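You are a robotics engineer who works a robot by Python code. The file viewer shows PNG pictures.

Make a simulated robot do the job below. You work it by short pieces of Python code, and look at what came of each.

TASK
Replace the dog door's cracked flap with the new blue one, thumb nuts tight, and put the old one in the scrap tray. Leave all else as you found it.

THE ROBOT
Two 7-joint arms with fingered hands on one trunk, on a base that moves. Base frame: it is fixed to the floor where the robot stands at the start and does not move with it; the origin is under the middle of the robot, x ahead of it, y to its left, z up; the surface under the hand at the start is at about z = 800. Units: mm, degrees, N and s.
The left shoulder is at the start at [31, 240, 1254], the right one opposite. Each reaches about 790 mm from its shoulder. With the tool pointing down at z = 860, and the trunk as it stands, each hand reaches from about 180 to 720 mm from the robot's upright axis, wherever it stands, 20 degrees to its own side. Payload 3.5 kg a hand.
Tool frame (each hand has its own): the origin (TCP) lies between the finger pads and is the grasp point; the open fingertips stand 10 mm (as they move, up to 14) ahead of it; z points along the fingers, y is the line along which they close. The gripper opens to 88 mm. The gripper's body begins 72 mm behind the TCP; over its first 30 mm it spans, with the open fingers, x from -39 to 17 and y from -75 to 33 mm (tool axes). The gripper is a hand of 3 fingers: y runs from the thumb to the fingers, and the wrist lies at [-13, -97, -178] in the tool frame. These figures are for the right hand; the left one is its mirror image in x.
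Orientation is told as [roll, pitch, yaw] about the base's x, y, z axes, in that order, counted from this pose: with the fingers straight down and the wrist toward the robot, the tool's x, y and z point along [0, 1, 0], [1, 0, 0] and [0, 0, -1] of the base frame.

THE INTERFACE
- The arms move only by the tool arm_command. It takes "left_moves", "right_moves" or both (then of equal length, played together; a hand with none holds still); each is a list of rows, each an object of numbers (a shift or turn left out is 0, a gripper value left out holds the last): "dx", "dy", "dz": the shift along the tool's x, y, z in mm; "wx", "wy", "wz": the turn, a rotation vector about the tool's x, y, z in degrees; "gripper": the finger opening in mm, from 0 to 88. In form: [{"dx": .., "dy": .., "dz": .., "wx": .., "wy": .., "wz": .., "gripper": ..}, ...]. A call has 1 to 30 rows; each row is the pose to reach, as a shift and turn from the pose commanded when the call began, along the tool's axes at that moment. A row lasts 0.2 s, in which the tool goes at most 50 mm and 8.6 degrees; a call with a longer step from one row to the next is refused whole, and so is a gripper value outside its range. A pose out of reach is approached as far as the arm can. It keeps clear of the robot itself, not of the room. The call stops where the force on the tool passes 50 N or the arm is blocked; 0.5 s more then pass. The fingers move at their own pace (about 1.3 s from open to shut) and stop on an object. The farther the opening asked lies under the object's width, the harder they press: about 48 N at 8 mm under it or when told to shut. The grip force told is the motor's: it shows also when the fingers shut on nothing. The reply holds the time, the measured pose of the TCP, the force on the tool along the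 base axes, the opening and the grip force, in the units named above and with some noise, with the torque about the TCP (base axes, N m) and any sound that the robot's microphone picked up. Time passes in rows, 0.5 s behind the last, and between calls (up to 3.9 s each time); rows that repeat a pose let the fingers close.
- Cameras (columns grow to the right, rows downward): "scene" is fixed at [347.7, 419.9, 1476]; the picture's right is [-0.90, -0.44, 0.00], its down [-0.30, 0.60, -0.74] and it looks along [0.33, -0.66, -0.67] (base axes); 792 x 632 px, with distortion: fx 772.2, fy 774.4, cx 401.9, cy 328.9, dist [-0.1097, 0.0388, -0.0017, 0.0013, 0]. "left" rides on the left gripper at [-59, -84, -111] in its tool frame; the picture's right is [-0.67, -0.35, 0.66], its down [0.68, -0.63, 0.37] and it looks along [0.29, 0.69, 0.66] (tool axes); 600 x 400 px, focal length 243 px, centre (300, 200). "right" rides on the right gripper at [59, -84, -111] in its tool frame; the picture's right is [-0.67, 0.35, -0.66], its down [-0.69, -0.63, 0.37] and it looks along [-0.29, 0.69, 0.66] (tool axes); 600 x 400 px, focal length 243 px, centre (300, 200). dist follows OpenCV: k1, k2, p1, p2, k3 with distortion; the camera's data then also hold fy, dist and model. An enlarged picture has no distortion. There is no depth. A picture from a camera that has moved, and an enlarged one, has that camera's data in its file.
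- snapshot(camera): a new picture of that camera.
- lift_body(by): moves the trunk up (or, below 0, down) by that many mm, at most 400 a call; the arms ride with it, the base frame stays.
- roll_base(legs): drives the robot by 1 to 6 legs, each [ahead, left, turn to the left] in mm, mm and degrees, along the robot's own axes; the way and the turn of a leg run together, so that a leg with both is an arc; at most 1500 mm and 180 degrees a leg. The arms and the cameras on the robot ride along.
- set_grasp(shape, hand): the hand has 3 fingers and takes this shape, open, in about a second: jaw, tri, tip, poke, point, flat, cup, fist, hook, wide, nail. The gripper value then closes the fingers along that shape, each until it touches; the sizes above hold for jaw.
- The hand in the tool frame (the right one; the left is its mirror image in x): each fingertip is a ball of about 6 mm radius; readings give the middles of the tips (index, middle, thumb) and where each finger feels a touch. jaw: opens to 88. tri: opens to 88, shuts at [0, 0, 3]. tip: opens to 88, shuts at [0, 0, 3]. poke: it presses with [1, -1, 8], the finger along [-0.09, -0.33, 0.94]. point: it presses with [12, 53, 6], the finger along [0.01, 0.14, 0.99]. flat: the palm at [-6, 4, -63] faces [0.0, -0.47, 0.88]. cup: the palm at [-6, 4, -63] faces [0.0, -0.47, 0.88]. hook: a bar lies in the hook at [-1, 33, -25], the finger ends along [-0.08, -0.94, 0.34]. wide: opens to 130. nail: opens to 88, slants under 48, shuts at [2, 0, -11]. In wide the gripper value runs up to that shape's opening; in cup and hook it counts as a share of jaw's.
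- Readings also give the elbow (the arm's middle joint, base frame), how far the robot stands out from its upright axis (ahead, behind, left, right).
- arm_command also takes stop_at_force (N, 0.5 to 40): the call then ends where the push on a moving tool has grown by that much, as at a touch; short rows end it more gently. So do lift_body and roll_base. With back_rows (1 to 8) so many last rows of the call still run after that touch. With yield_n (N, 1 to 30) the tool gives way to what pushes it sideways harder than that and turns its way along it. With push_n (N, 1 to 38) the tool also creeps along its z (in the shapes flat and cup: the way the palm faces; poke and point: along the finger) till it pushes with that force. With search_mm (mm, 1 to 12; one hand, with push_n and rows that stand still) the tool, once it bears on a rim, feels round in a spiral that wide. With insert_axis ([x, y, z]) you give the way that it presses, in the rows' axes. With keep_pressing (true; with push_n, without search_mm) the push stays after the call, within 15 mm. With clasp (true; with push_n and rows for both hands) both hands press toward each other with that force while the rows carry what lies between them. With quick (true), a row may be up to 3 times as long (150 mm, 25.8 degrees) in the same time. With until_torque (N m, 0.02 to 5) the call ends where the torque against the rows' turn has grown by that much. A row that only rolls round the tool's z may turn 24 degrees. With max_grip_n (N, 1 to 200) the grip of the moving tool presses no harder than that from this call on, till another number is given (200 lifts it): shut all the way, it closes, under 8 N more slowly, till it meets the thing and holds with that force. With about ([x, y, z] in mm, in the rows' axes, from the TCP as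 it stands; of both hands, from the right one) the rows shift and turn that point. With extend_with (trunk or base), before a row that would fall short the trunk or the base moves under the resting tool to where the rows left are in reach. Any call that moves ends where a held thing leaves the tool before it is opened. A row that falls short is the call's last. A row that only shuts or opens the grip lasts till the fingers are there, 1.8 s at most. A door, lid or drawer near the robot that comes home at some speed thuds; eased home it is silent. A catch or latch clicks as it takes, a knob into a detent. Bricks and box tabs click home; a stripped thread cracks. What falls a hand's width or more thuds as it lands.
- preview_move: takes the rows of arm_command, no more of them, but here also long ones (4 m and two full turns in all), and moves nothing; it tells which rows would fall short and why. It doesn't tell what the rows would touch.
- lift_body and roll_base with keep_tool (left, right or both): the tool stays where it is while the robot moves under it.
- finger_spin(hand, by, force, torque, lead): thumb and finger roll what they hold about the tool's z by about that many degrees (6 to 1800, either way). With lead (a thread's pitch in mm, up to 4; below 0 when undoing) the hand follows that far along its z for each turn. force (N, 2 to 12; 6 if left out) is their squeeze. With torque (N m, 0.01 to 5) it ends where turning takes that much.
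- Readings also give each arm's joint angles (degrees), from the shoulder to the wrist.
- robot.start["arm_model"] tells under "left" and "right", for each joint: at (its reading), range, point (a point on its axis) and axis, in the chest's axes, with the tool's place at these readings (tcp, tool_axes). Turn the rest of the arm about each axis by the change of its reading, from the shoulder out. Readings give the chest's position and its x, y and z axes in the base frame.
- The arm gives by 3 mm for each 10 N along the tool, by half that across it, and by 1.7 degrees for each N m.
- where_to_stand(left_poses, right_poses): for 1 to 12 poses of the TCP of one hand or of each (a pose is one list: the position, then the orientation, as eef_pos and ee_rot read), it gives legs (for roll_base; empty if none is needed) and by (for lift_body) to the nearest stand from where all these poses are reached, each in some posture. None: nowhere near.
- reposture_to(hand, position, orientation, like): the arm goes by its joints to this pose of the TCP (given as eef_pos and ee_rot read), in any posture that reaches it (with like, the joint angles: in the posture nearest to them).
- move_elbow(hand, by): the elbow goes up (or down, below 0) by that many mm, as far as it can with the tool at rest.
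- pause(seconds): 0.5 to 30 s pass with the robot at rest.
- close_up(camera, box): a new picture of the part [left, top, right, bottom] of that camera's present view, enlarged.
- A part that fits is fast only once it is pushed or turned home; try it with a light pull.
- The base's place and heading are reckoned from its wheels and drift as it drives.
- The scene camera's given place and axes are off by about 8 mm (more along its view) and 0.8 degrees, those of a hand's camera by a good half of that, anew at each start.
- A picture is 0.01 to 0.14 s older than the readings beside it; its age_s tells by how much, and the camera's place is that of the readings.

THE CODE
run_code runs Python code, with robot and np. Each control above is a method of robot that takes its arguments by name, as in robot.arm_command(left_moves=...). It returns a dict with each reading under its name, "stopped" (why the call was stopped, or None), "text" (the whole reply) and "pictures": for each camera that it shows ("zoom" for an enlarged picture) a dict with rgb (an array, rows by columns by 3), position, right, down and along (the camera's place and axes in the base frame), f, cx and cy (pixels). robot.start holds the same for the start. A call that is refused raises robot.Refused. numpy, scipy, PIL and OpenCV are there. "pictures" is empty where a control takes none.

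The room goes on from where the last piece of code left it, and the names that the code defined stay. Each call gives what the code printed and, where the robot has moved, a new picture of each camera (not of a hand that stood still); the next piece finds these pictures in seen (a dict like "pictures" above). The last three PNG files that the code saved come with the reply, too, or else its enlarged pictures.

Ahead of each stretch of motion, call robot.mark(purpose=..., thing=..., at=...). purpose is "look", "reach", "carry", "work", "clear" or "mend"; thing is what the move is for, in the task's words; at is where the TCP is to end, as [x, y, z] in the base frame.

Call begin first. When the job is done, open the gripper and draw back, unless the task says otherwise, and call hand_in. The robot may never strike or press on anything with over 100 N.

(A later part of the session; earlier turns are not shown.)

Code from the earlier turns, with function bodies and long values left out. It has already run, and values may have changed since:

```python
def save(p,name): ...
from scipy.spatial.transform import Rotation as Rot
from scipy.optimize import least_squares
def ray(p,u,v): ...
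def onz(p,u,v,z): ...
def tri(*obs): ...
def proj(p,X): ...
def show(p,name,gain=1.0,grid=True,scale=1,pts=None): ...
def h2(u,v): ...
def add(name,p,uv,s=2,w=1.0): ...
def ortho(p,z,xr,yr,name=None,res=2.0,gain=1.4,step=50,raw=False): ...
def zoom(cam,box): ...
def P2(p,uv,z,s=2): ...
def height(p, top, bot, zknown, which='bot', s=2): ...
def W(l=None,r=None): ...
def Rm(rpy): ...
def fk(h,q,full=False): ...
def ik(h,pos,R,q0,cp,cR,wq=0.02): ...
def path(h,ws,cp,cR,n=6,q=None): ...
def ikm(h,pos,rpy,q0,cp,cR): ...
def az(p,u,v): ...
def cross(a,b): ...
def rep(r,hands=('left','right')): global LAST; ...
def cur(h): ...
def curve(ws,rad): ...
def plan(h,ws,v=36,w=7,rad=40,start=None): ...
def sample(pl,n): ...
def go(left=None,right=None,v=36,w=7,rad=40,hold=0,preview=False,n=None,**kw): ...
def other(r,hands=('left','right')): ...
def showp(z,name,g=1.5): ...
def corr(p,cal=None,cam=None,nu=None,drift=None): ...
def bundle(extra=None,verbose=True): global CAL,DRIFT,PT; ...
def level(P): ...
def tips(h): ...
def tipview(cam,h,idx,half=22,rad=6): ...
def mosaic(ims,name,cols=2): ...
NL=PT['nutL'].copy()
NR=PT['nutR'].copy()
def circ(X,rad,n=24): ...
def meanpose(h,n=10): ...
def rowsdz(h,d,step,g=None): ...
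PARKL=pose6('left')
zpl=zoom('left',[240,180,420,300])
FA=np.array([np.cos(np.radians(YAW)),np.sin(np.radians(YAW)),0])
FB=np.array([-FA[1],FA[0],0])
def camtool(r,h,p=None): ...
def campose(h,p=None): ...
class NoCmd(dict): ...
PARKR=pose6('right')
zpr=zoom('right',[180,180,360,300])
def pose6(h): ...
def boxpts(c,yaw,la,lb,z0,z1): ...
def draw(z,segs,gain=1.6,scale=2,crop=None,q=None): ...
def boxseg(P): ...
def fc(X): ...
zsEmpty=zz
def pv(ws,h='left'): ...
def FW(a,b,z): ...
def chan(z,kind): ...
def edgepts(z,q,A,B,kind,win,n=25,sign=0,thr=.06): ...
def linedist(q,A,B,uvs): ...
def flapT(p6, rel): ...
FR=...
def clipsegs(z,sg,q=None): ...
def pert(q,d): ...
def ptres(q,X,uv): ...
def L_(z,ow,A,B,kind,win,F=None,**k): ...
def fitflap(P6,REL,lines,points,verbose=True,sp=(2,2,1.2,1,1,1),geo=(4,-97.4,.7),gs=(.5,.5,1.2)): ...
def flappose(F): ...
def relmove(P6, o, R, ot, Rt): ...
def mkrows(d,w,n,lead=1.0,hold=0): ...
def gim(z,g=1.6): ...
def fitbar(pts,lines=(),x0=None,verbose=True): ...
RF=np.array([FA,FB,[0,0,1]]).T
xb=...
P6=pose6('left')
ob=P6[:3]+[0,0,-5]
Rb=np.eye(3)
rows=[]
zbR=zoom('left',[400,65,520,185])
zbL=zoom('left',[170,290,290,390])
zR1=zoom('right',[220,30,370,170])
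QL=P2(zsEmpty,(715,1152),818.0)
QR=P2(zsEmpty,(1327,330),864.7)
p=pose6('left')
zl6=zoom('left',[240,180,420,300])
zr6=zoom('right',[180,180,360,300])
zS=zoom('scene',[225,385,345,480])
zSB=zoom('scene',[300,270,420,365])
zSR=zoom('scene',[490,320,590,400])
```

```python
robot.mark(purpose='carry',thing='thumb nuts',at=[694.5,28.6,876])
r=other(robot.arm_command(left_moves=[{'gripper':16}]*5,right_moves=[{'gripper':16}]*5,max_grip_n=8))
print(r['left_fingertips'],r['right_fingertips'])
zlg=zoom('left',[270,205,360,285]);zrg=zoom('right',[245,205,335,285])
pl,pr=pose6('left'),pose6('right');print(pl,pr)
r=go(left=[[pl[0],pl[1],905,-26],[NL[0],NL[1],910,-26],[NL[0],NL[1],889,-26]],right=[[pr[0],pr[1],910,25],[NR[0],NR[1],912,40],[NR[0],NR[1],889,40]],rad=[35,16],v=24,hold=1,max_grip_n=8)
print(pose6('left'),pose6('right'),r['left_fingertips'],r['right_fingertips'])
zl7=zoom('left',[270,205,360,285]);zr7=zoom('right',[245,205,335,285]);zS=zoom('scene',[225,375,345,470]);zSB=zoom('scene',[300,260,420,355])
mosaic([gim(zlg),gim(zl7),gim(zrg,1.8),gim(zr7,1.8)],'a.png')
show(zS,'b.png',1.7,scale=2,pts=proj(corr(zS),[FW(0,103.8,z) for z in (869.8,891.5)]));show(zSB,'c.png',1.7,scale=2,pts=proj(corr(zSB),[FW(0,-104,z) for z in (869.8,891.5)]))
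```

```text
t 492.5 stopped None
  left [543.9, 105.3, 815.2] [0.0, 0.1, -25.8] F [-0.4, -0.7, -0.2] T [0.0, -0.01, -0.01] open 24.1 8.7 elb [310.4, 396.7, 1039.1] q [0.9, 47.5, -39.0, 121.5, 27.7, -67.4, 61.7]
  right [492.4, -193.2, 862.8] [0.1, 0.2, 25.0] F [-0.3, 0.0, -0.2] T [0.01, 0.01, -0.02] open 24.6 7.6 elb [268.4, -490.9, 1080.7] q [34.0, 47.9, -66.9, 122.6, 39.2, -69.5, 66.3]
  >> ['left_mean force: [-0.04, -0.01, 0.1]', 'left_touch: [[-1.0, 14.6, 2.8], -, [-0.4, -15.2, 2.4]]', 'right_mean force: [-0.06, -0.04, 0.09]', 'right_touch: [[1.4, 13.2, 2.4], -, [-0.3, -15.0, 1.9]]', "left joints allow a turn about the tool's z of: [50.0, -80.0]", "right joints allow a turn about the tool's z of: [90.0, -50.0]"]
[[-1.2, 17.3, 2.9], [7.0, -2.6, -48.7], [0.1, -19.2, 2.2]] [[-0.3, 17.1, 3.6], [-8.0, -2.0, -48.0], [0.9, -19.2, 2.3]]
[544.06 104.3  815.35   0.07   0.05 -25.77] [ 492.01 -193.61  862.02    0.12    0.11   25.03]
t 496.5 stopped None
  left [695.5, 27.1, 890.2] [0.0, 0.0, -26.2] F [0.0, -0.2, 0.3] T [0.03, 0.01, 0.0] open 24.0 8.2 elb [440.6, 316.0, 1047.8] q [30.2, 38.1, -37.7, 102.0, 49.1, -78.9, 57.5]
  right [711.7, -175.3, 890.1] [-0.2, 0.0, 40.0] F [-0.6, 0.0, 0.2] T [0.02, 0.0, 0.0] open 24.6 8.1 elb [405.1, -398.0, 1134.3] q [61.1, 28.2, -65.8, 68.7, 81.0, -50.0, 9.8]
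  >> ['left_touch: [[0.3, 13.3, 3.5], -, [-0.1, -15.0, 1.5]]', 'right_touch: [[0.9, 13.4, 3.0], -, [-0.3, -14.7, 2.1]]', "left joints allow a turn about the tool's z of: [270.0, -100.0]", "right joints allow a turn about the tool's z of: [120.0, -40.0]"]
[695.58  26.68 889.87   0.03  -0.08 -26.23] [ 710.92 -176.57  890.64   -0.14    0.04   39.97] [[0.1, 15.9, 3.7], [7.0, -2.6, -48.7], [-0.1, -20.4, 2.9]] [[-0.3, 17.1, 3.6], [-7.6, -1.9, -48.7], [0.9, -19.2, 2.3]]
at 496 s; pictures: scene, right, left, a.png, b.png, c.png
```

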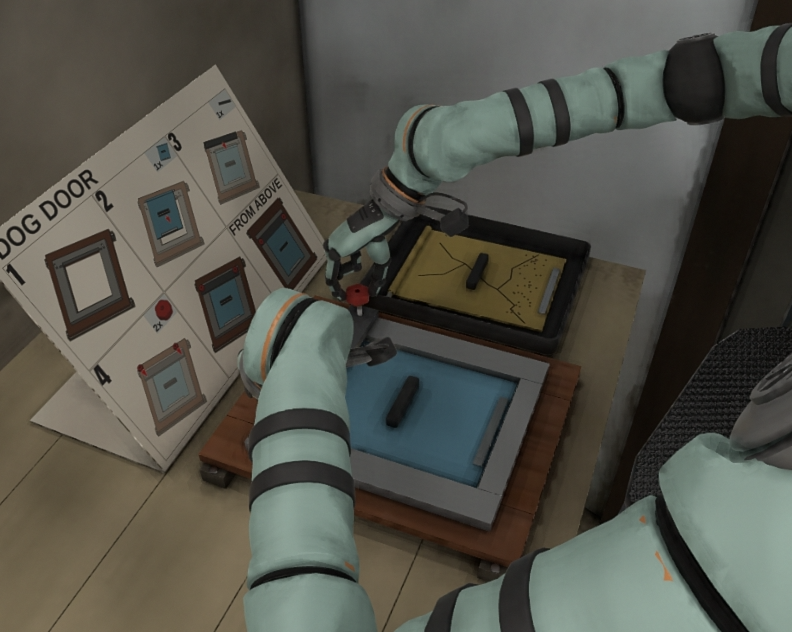

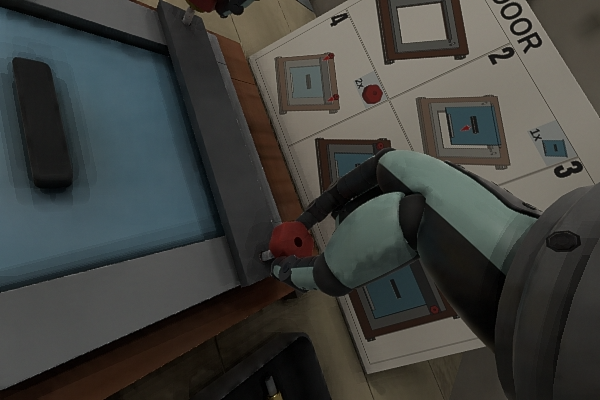

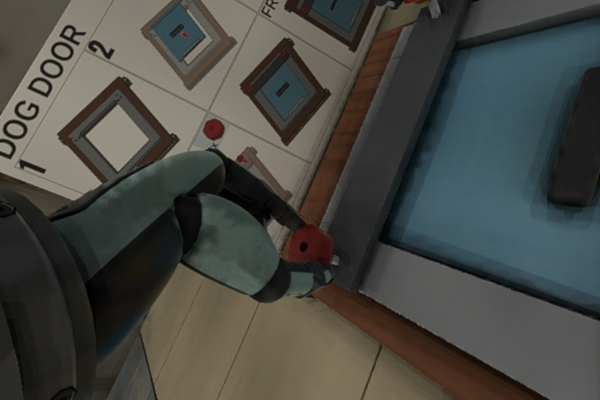

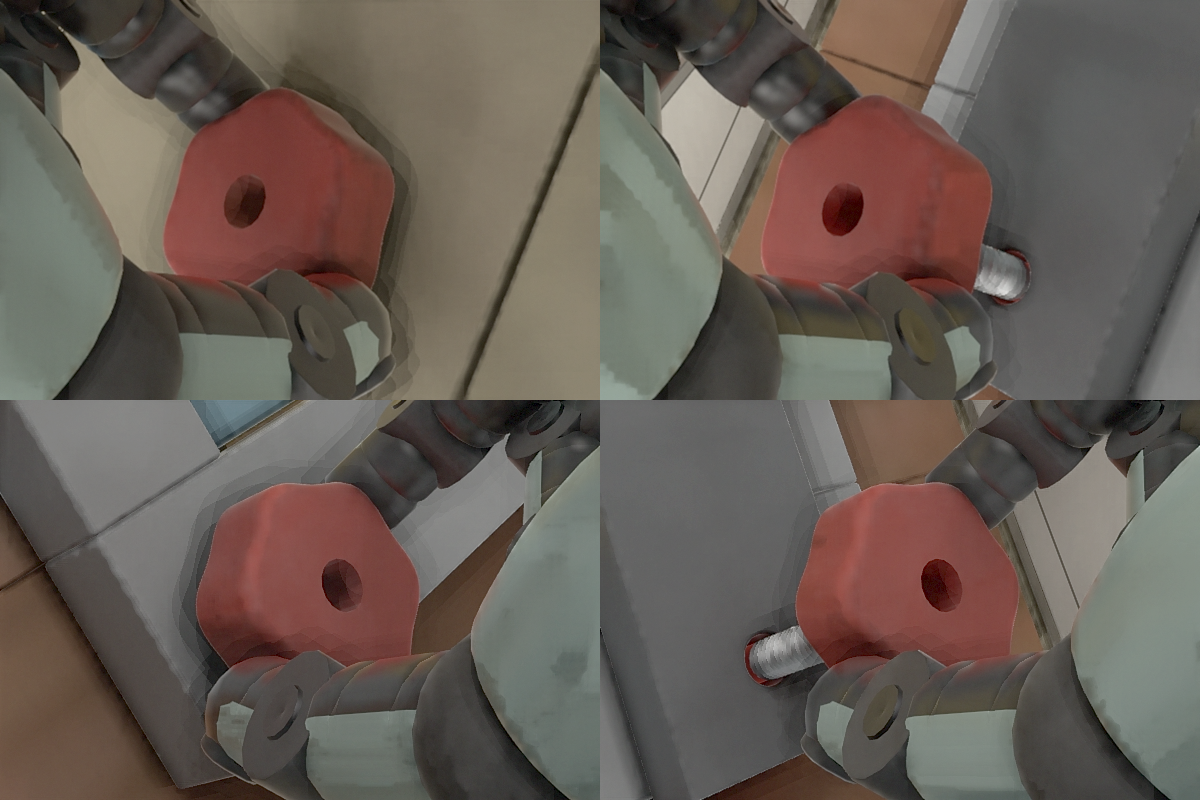

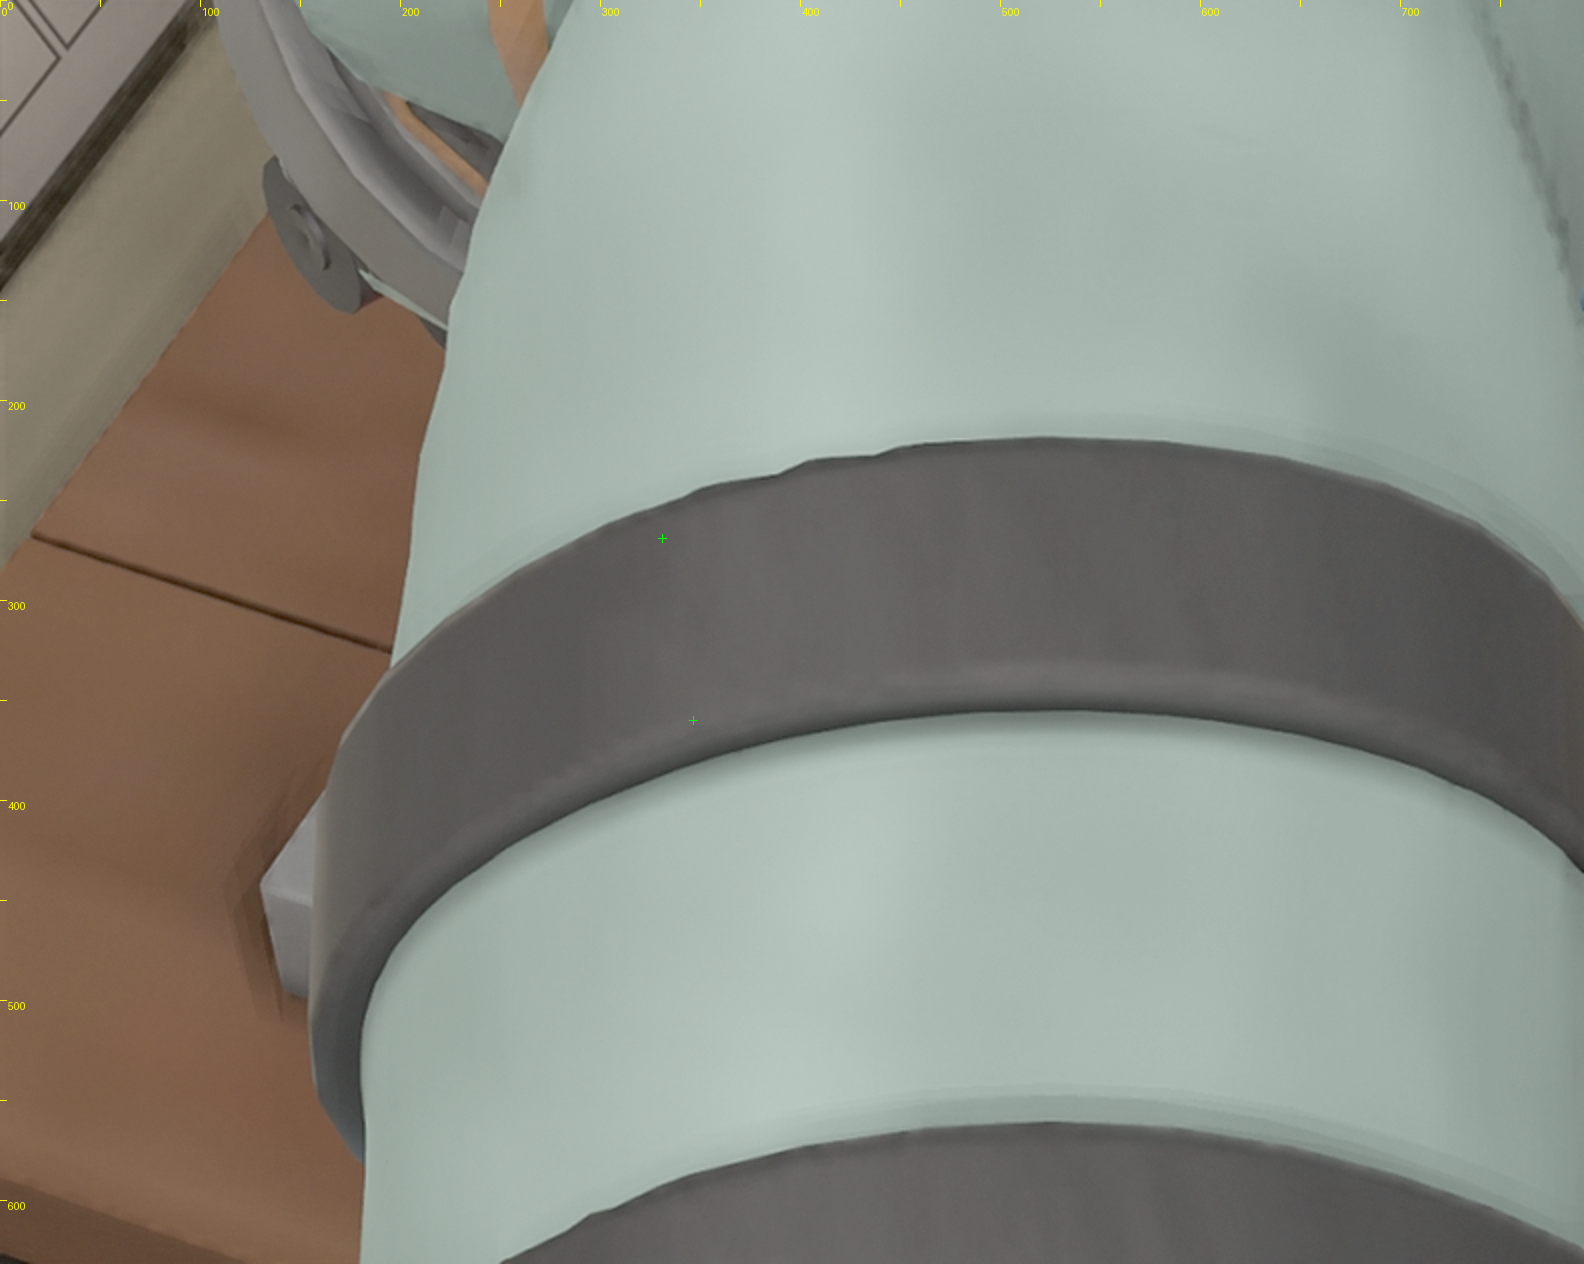

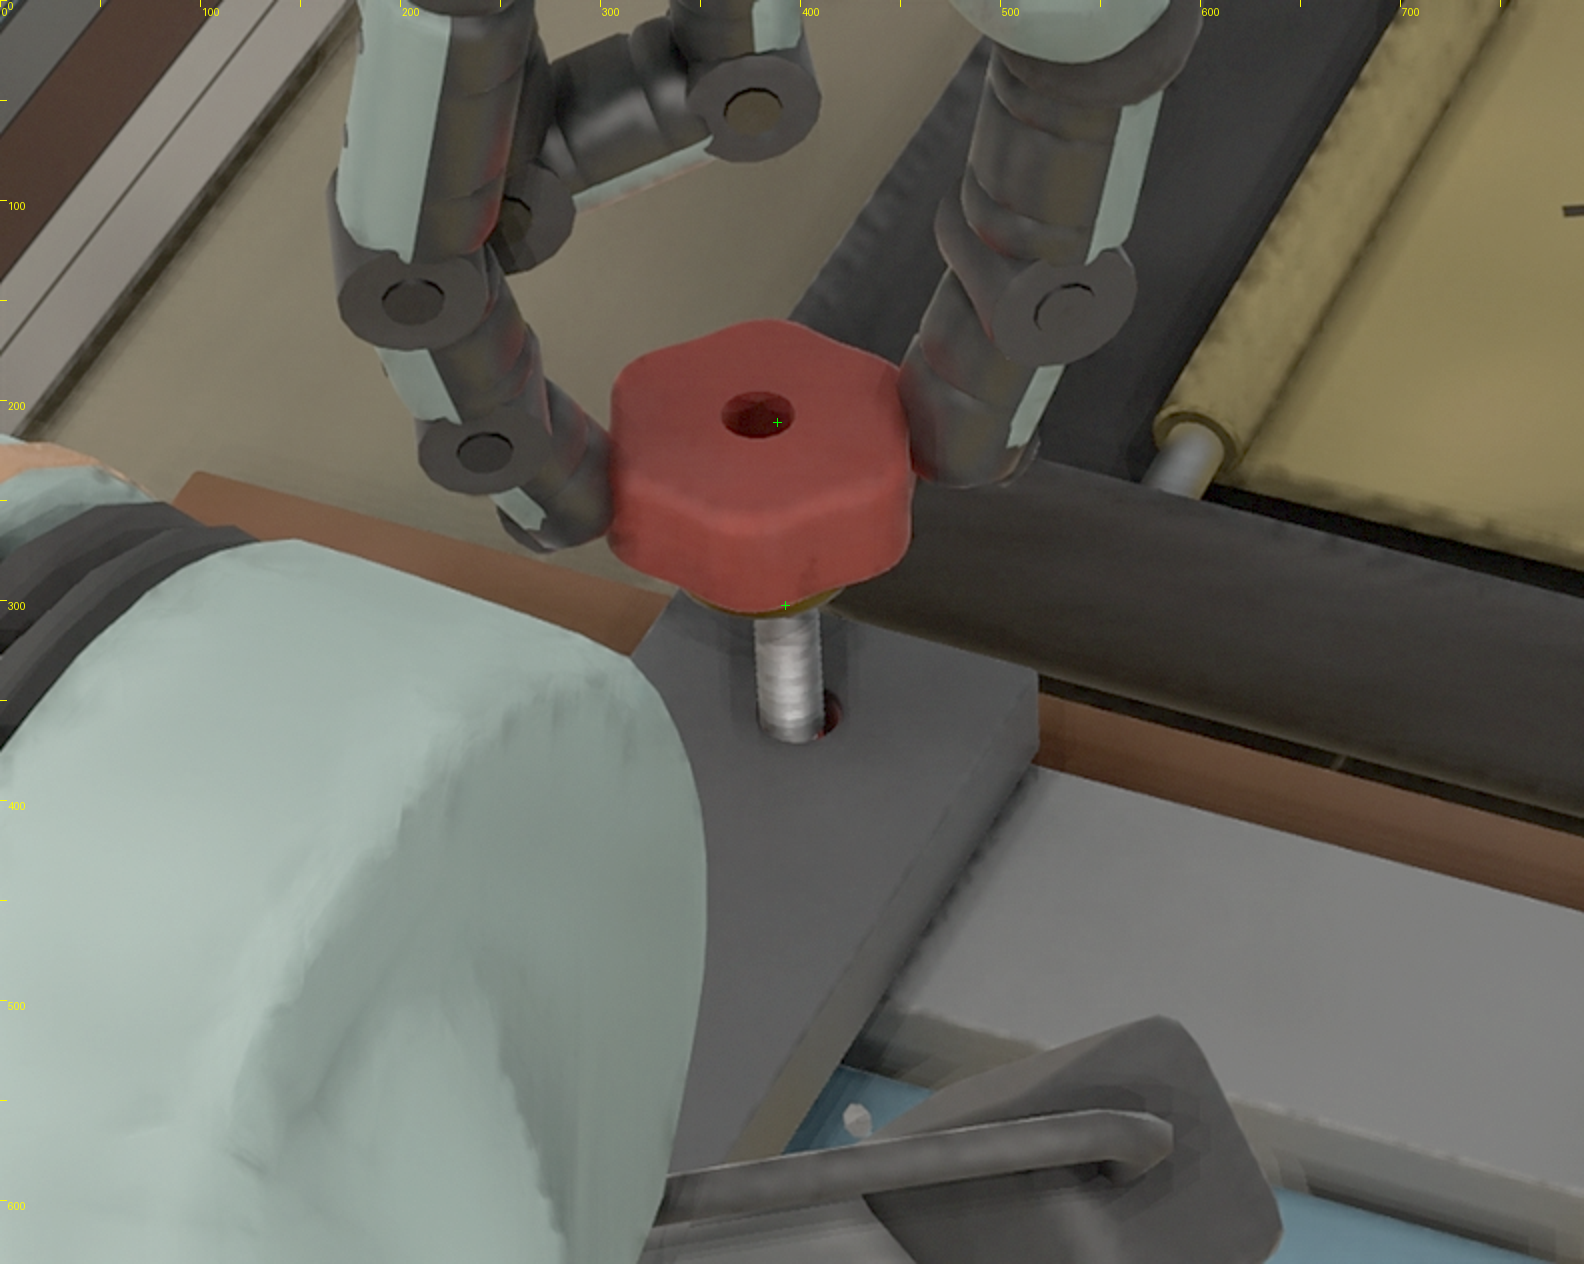

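```python
zrx=zoom('right',[155,0,245,60]);zlx=zoom('left',[385,0,475,60]);zrw=zoom('right',[180,160,360,300]);zlw=zoom('left',[250,170,430,310])
ax=lambda b:[(FW(0,b,856.5),FW(0,b,892))]
frs=[(FW(*a),FW(*b)) for a,b in FR]
mosaic([draw(zrx,ax(103.8),gain=2),draw(zlx,ax(-104),gain=1.8)],'a.png',1)
draw(zrw,ax(-104)+clipsegs(zrw,frs),gain=2).save('b.png');draw(zlw,ax(103.8)+clipsegs(zlw,frs),gain=1.8).save('c.png')
```

```text
at 496 s; pictures: a.png, b.png, c.png
```

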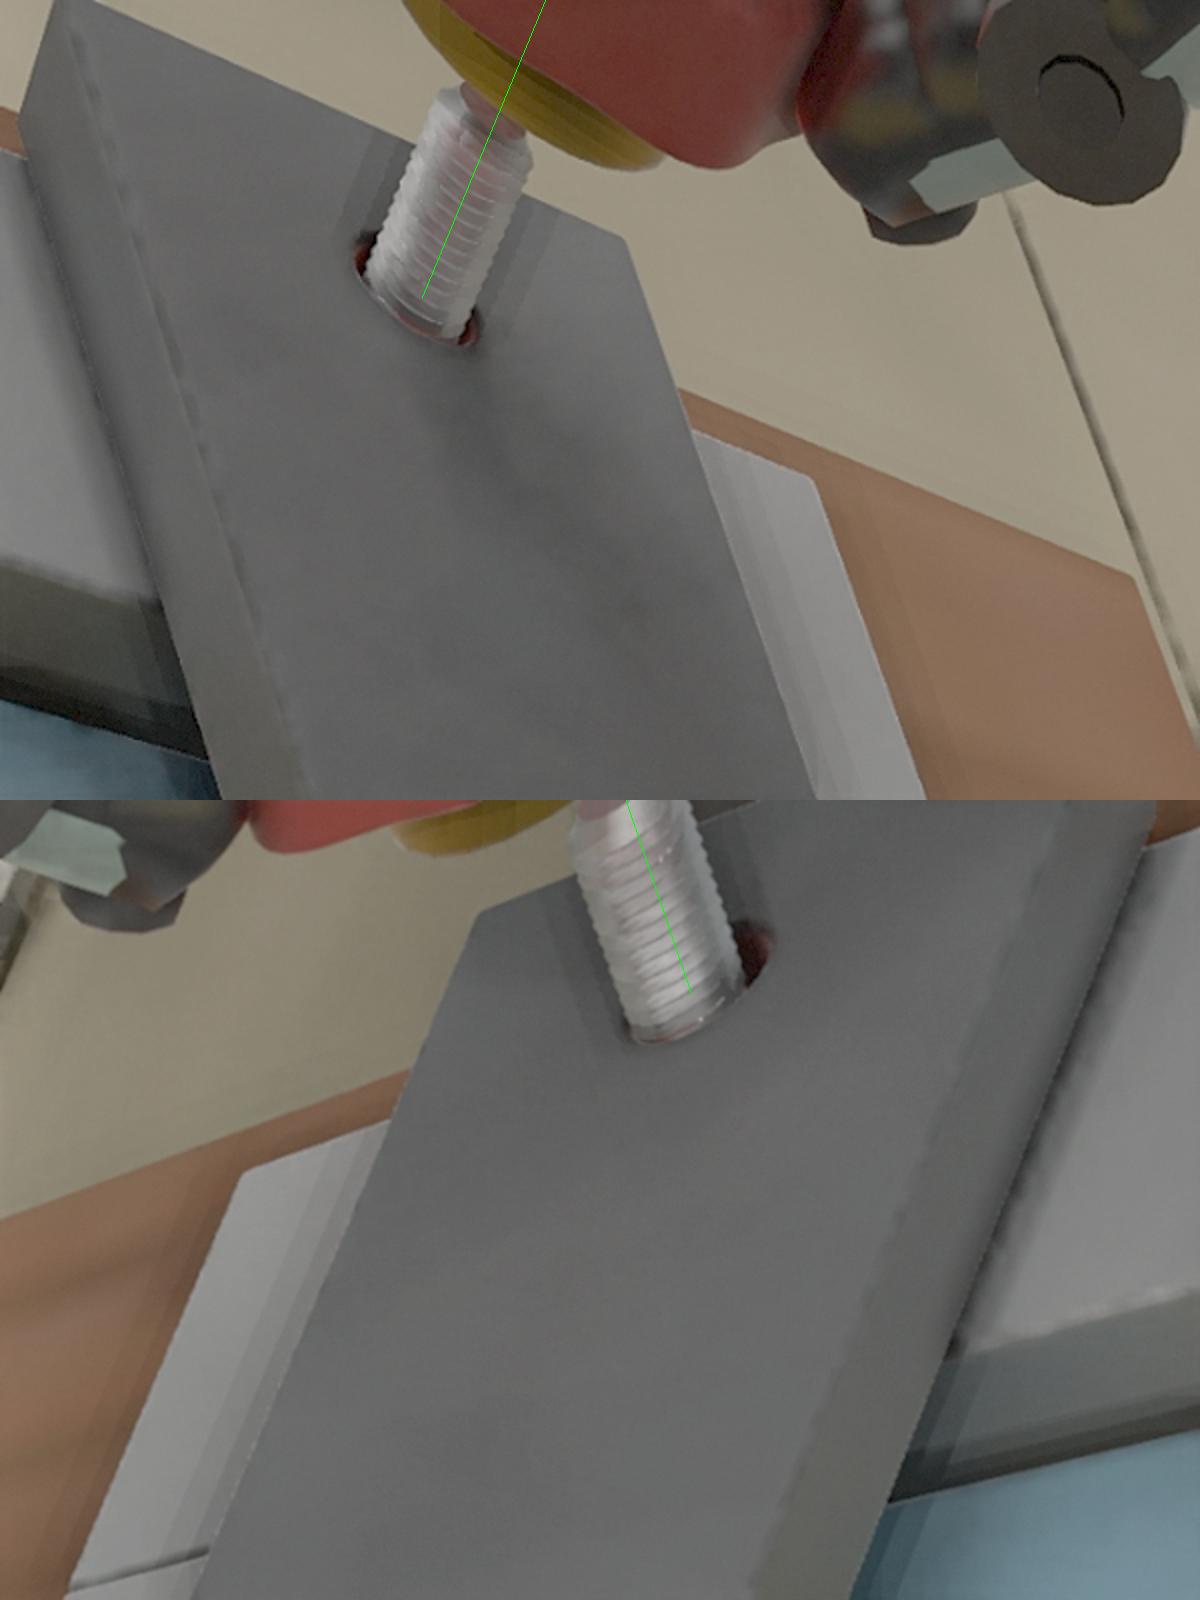

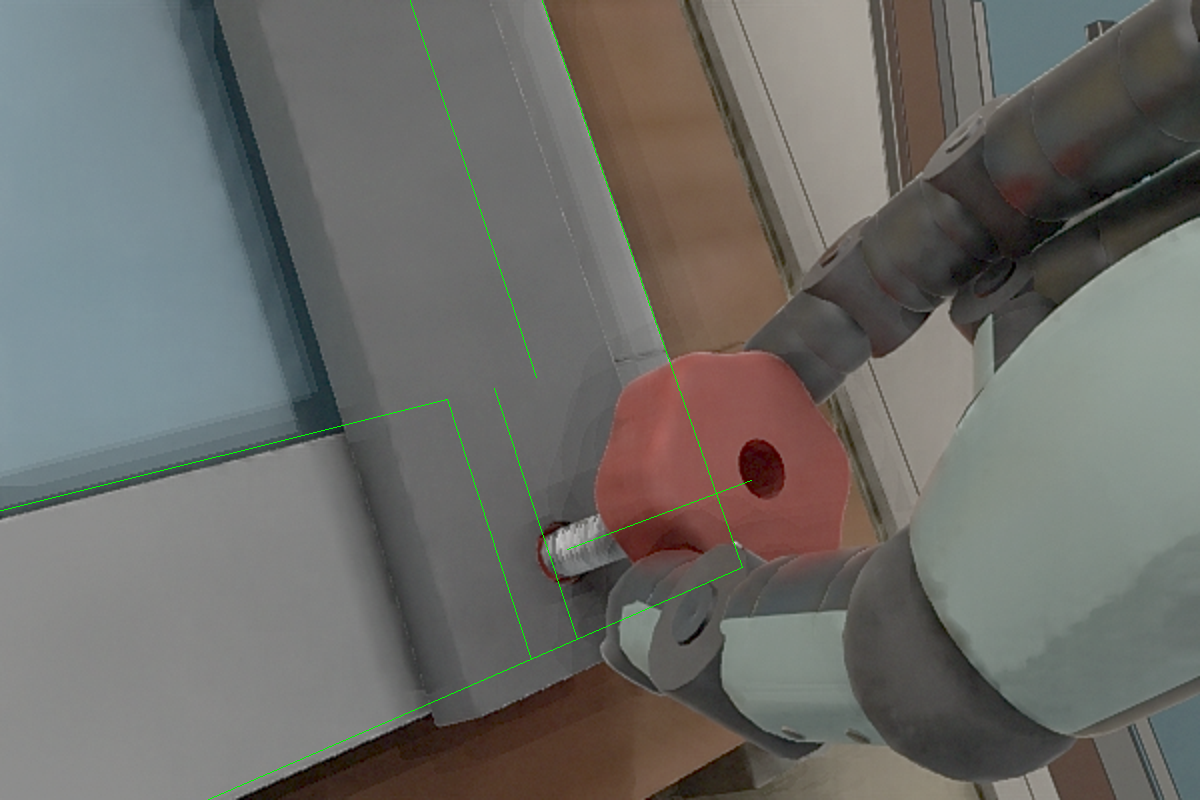

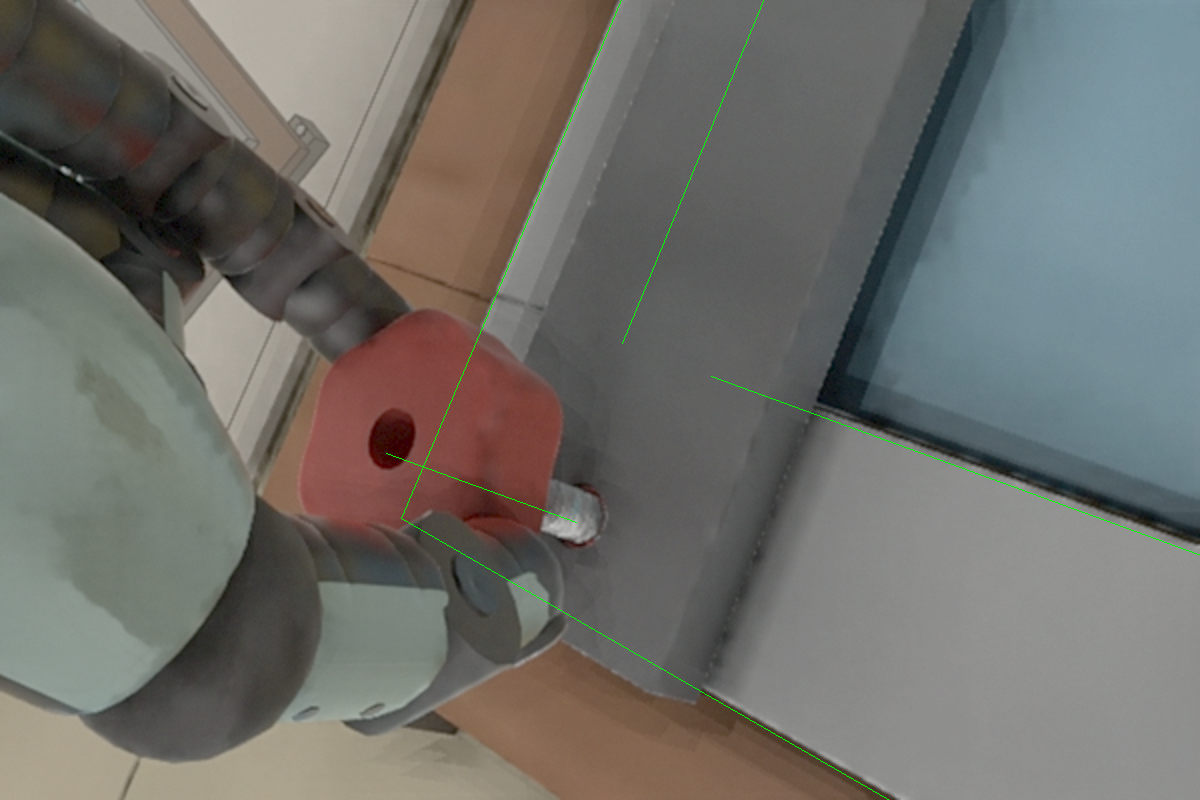

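```python
def shifted(z,X,uv):
    q=corr(z);e=np.array(X)-onz(q,*uv,X[2]);return pert(q,np.r_[e,0,0,0]),e
qr,er=shifted(zrw,FW(0,-104,856.5),h2(566,551));ql,el=shifted(zlw,FW(0,103.8,856.5),h2(580,515));print(er,el)
XR,res=tri((qr,*h2(762,468)),(corr(zSB),*h2(758,415)));print('right hole',fc(XR),res)
for z_ in (891.5,892.5,893.5): print('left hole',fc(onz(ql,*h2(392,438),z_)))
qx,ex=shifted(zrx,FW(0,103.8,856.5),h2(418,297))
def circfit(q,uvs,z,R=None):
    P=np.array([fc(onz(q,*h2(*u),z))[:2] for u in uvs])
    s=least_squares(lambda x:np.linalg.norm(P-x[:2],axis=1)-(R or x[2]),np.r_[0,np.sign(P[0,1])*104,9]);return s.x,np.abs(s.fun).max()
print('hub R',circfit(corr(zSB),[(688,593),(730,613),(770,617),(810,607),(840,590)],XR[2]-17.3))
hubL=[(404,3),(440,52),(490,100),(540,135),(590,162),(630,170),(655,165),(667,155)]
for z_ in (874.2,875.2,876.2): print('hub L',z_,circfit(qx,hubL,z_))
```

```text
[0.32 0.15 0.  ] [-0.07  1.01  0.  ]
right hole [   1.46 -102.96  892.85] [0.1, 0.1]
left hole [  0.6  103.09 891.5 ]
left hole [ -0.36 103.01 892.5 ]
left hole [ -1.32 102.93 893.5 ]
hub R (array([   1.75, -103.61,    8.49]), np.float64(0.08694234591331806))
hub L 874.2 (array([  1.18, 105.19,   8.56]), np.float64(0.11870966382368486))
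hub L 875.2 (array([  0.36, 103.57,   8.49]), np.float64(0.11778580922468329))
hub L 876.2 (array([ -0.47, 101.94,   8.43]), np.float64(0.11686195635209984))
at 496 s; pictures: none, as the robot has not moved
```

```python
def insrows(h,corrw,zs):
    R=Rm(pose6(h)[3:]);rows=[]
    for k,zd in enumerate(zs):
        v=R.T@(np.array(corrw)*min(1,(k+1)/2)-[0,0,zd]);rows.append(dict(dx=round(float(v[0]),2),dy=round(float(v[1]),2),dz=round(float(v[2]),2)))
    return rows
zs_=[.7,1.6,2.8,4,5,6,7,8,9.2,10.4,11.6,12.6,13.4,14.2,15,15.8,16.6,17.4]
pl,pr=pose6('left'),pose6('right')
r=other(robot.arm_command(left_moves=insrows('left',-.1*FA+.6*FB,zs_),right_moves=insrows('right',-1.55*FA-.8*FB,zs_),stop_at_force=2.5,max_grip_n=8))
print(pose6('left')-pl,pose6('right')-pr)
zl8=zoom('left',[270,205,360,285]);zr8=zoom('right',[245,205,335,285]);zSB=zoom('scene',[300,270,420,365]);zrx=zoom('right',[150,0,240,60]);zlx=zoom('left',[385,0,475,60])
mosaic([gim(zl8),gim(zr8,1.8),gim(zrx,2),gim(zlx,1.8)],'a.png');show(zSB,'c.png',1.7,scale=2,pts=proj(corr(zSB),[NR+[0,0,k] for k in (0,2,4,6)]))
```

```text
t 500.0 stopped stopped in row 15 (right hand): the force on the tool changed by as much as was asked; the commanded pose now lies on the row's line, as far along as the tool got
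  left [694.1, 28.9, 876.0] [0.0, 0.0, -26.2] F [-1.0, -1.0, -0.3] T [0.02, 0.05, 0.02] open 23.9 8.2 elb [439.0, 315.3, 1047.8] q [29.3, 37.7, -38.3, 100.5, 47.3, -76.4, 56.4]
  right [710.6, -178.1, 874.7] [-0.2, 0.0, 40.0] F [0.0, -1.9, -0.4] T [0.02, -0.03, -0.01] open 24.8 8.1 elb [400.3, -393.4, 1125.7] q [59.8, 27.3, -65.9, 67.1, 80.2, -48.4, 8.1]
  >> ['left_touch: [[0.1, 12.7, 2.7], -, [0.1, -14.4, 3.9]]', 'right_touch: [[0.7, 13.8, 3.1], -, [1.6, -13.9, 2.2]]', "left joints allow a turn about the tool's z of: [260.0, -100.0]", "right joints allow a turn about the tool's z of: [120.0, -40.0]", "stopped in row 15 (right hand): the force on the tool changed by as much as was asked; the commanded pose now lies on the row's line, as far along as the tool got"]
[ -1.89   1.67 -12.97   0.     0.05   0.01] [ -0.86  -2.06 -15.77  -0.06  -0.08   0.04]
at 500 s; pictures: scene, right, left, a.png, c.png
```

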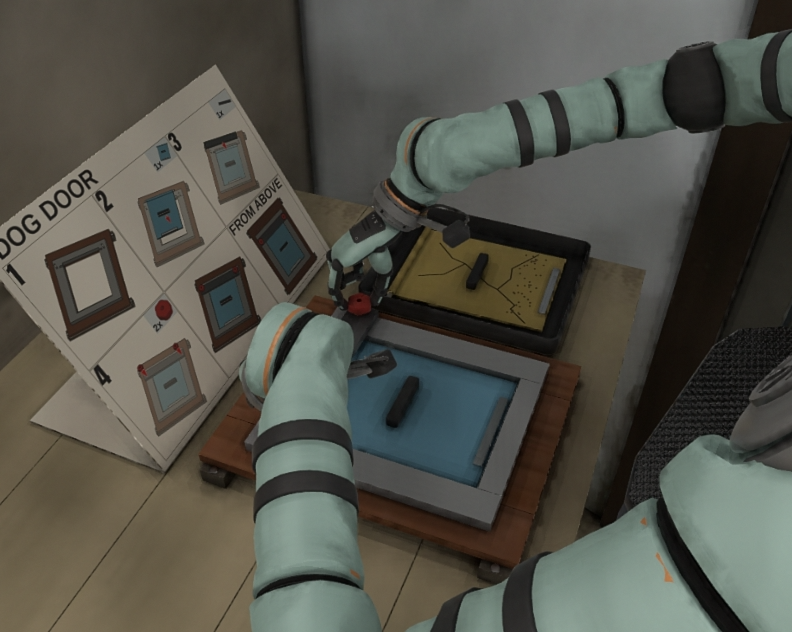

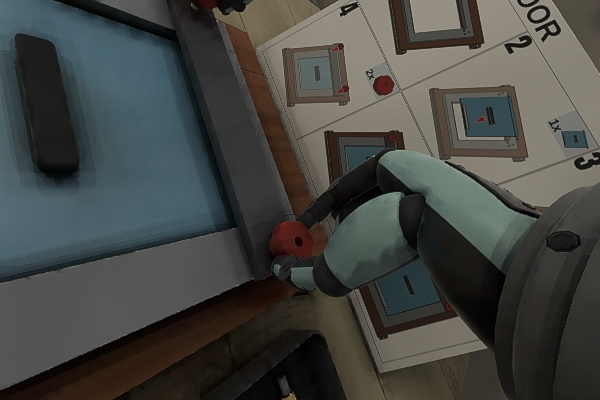

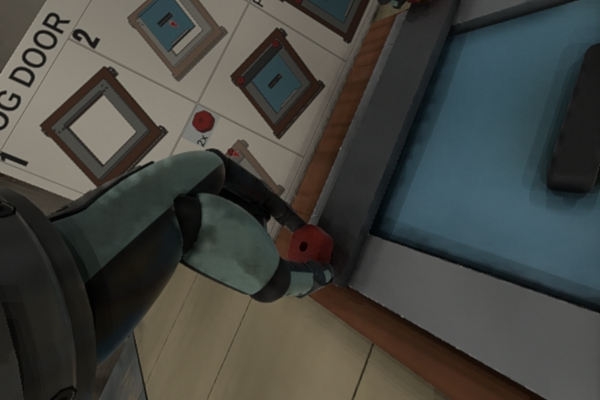

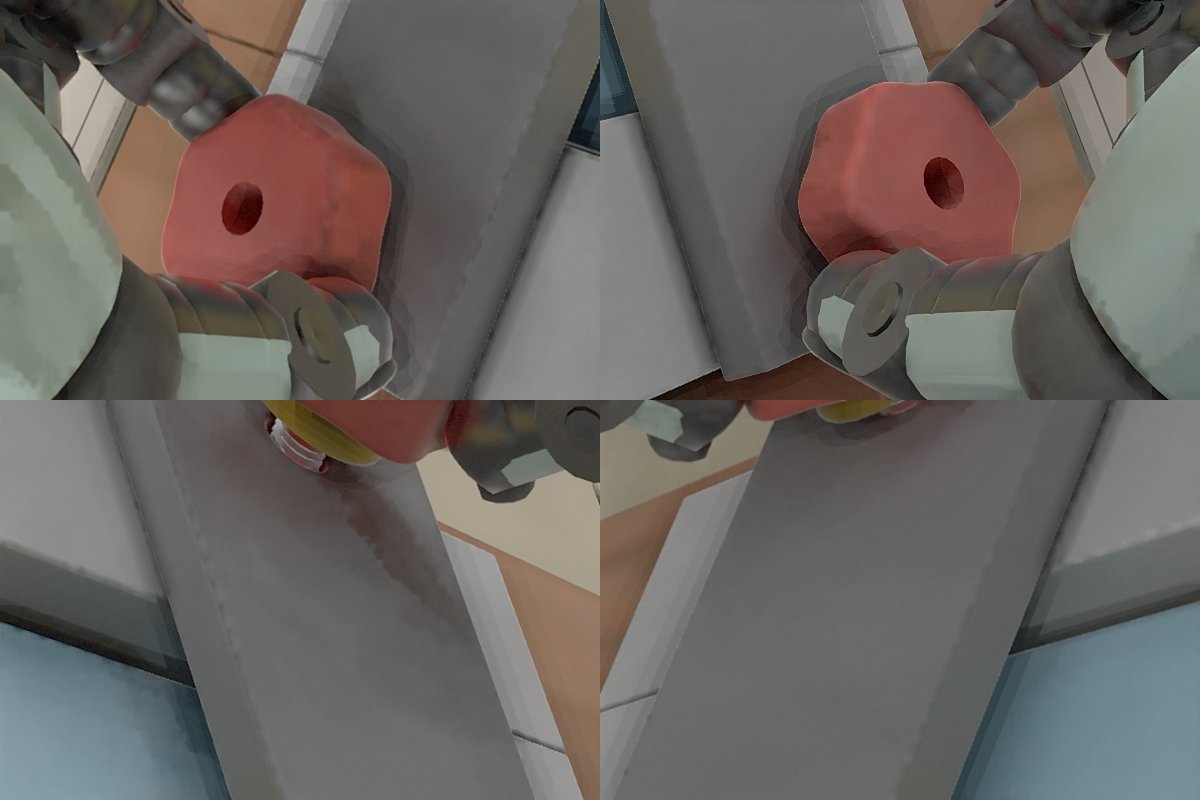

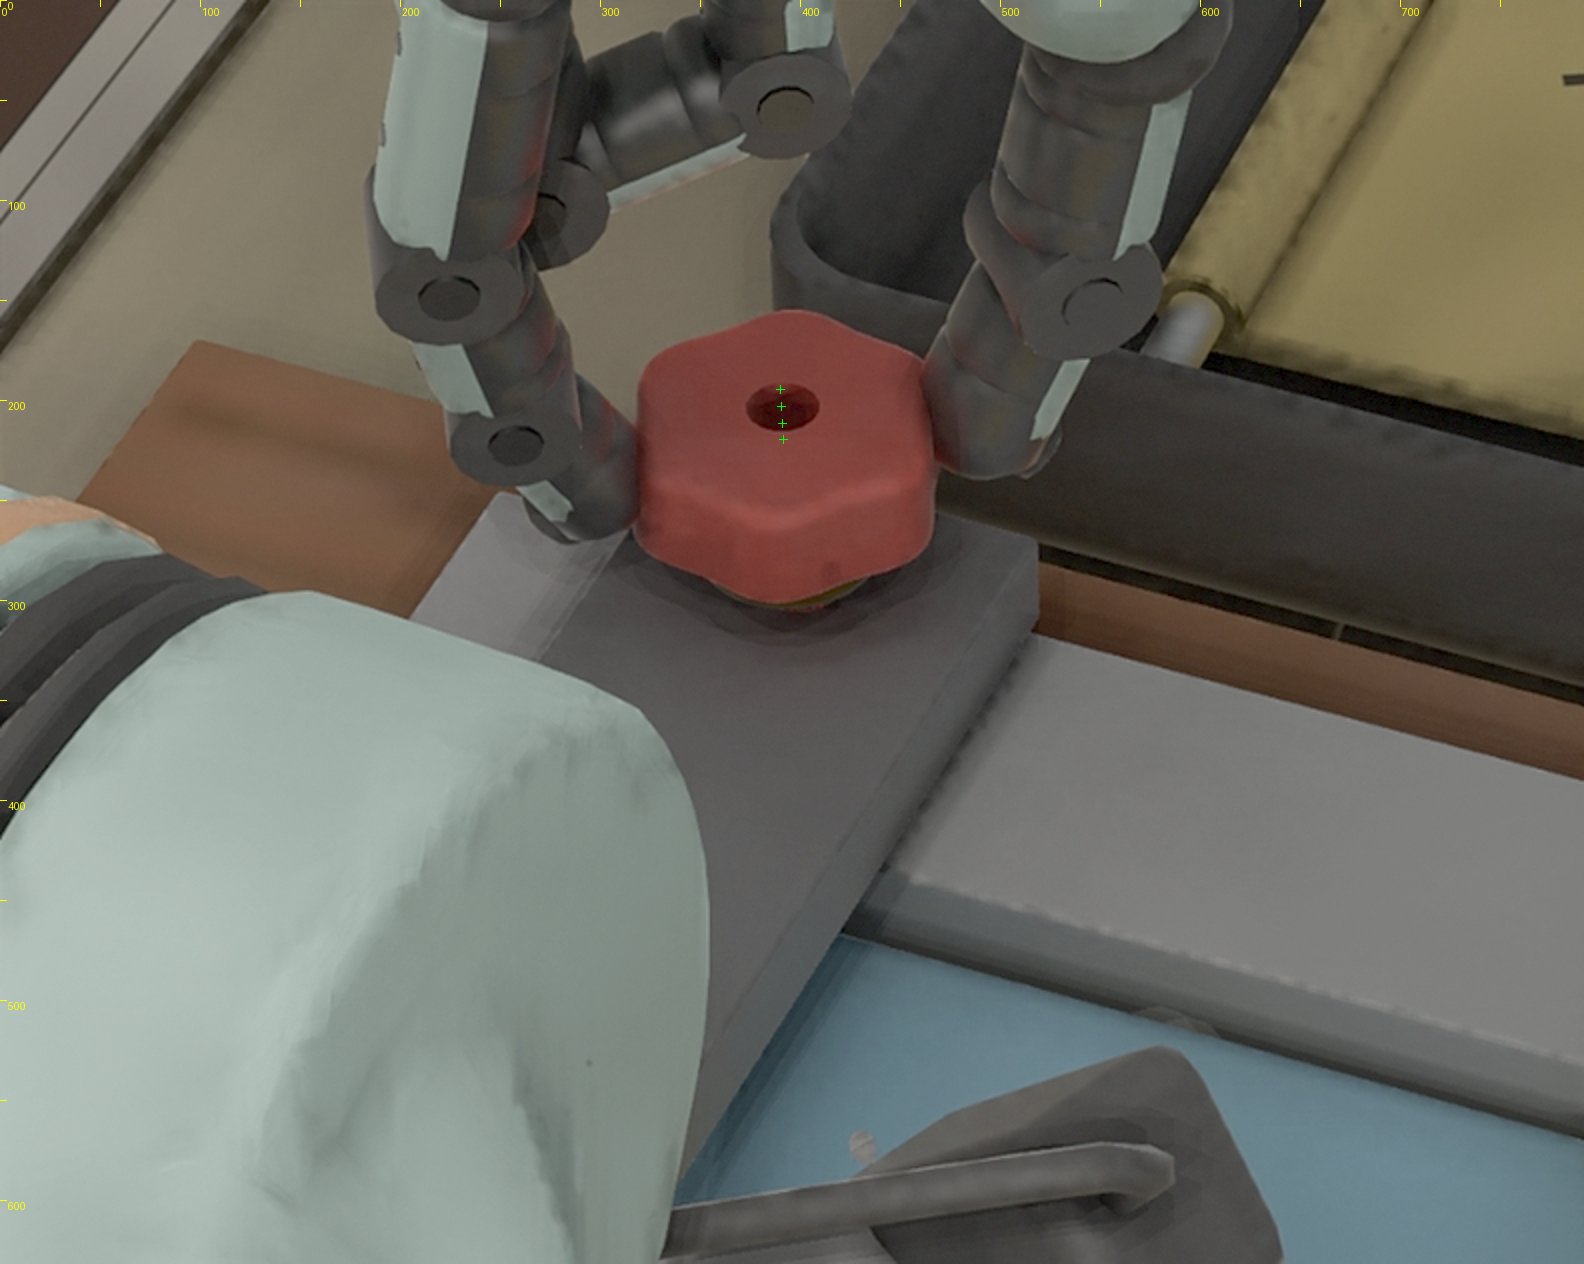

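```python
robot.mark(purpose='work',thing='left thumb nut',at=[694.5,28.6,871.5])
r=other(robot.finger_spin(hand='left',by=1700,force=8,lead=1.0,torque=0.15))
zl8=zoom('left',[270,205,360,285]);zS=zoom('scene',[225,385,345,480]);zrx2=zoom('right',[150,0,240,60])
mosaic([gim(zl8),gim(zrx2,2)],'a.png');show(zS,'c.png',1.7,scale=1,pts=proj(corr(zS),[NL+[0,0,k] for k in (0,2,4,6)]))
```

```text
t 559.3 stopped None
  left [694.2, 29.5, 872.5] [0.0, 0.0, -26.2] F [0.2, 0.5, -0.5] T [0.02, -0.01, -0.03] open 28.7 0.0 elb [439.1, 314.1, 1046.9] q [29.1, 37.5, -38.4, 100.1, 46.9, -75.9, 56.1]
  right [710.4, -177.6, 874.9] [-0.2, -0.1, 40.0] F [-1.1, -0.2, -1.0] T [0.03, 0.01, 0.0] open 24.5 8.5 elb [399.9, -392.5, 1123.5] q [59.8, 27.3, -65.9, 67.1, 80.2, -48.4, 8.1]
  >> ['right_touch: [[-0.2, 13.9, 2.6], -, [-0.7, -15.0, 1.8]]', 'fingers rolled: 1082.0', 'strokes: 30']
at 559 s; pictures: scene, left, a.png, c.png
```

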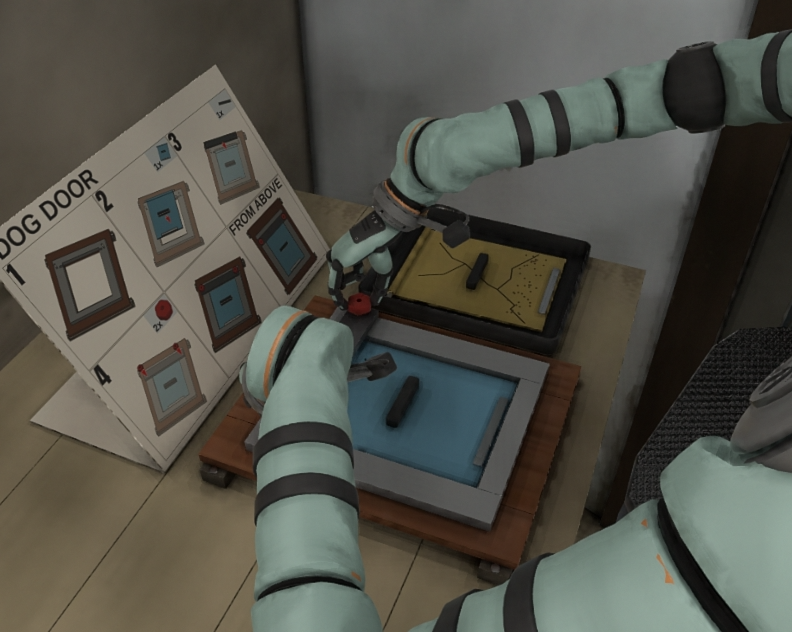

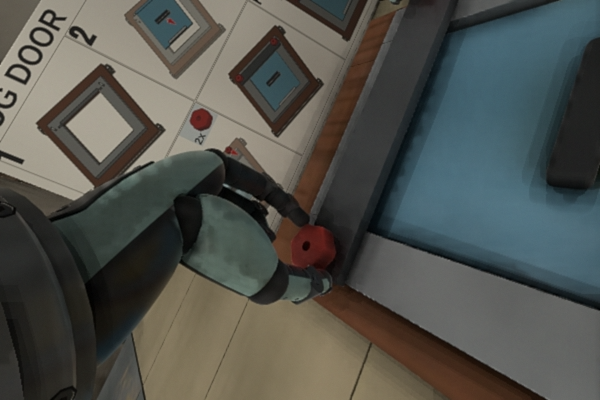

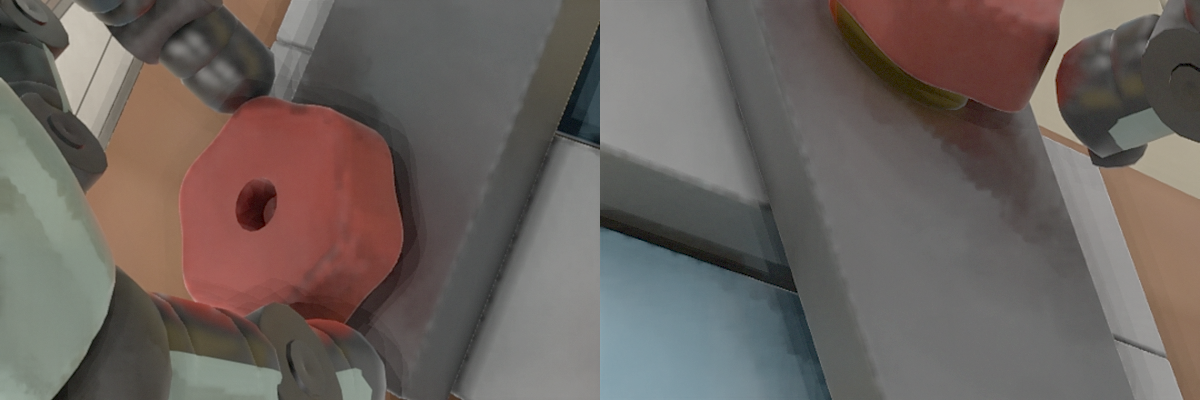

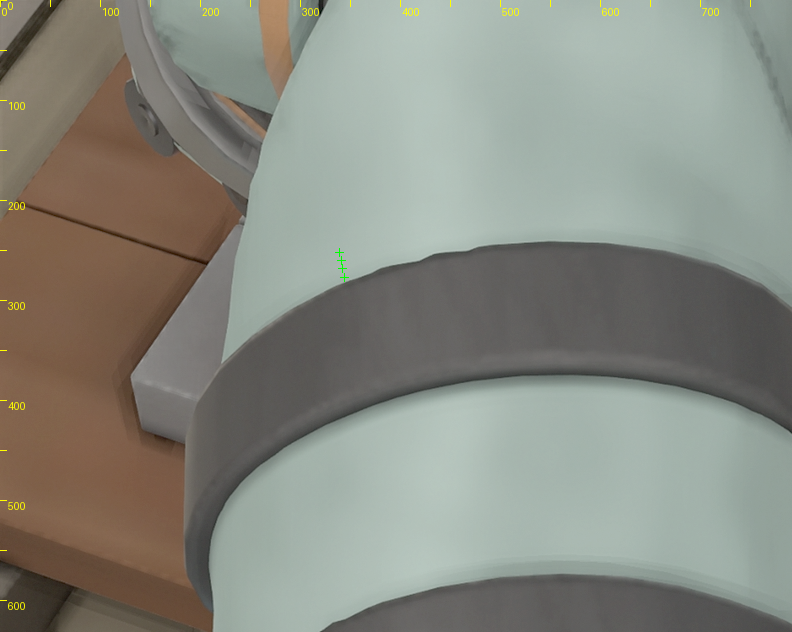

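```python
r=other(robot.finger_spin(hand='left',by=900,force=8,lead=1.0,torque=0.15))
zl9=zoom('left',[270,205,360,285]);zrx3=zoom('right',[150,0,240,60])
mosaic([gim(zl9),gim(zrx3,2)],'a.png')
```

```text
t 591.2 stopped the grip shut on nothing
  left [693.3, 31.3, 882.9] [0.8, -0.5, -70.2] F [1.2, 0.1, -0.2] T [0.02, 0.0, 0.01] open 0.0 9.5 elb [474.6, 336.5, 1096.1] q [38.1, 46.6, -45.0, 90.0, 87.0, -59.6, -7.5]
  right [709.5, -177.0, 877.0] [-0.2, 0.0, 40.0] F [0.0, -1.4, -0.5] T [-0.01, -0.04, 0.02] open 24.2 7.7 elb [401.5, -392.8, 1124.5] q [59.8, 27.5, -66.0, 67.5, 80.0, -48.5, 8.5]
  >> ['left_mean force: [0.27, 0.06, 0.75]', 'right_mean force: [0.66, -1.21, -0.15]', 'right_touch: [[0.7, 14.0, 2.5], -, [0.7, -14.3, 2.4]]', 'fingers rolled: 255.0', 'strokes: 8']
at 591 s; pictures: scene, left, a.png
```

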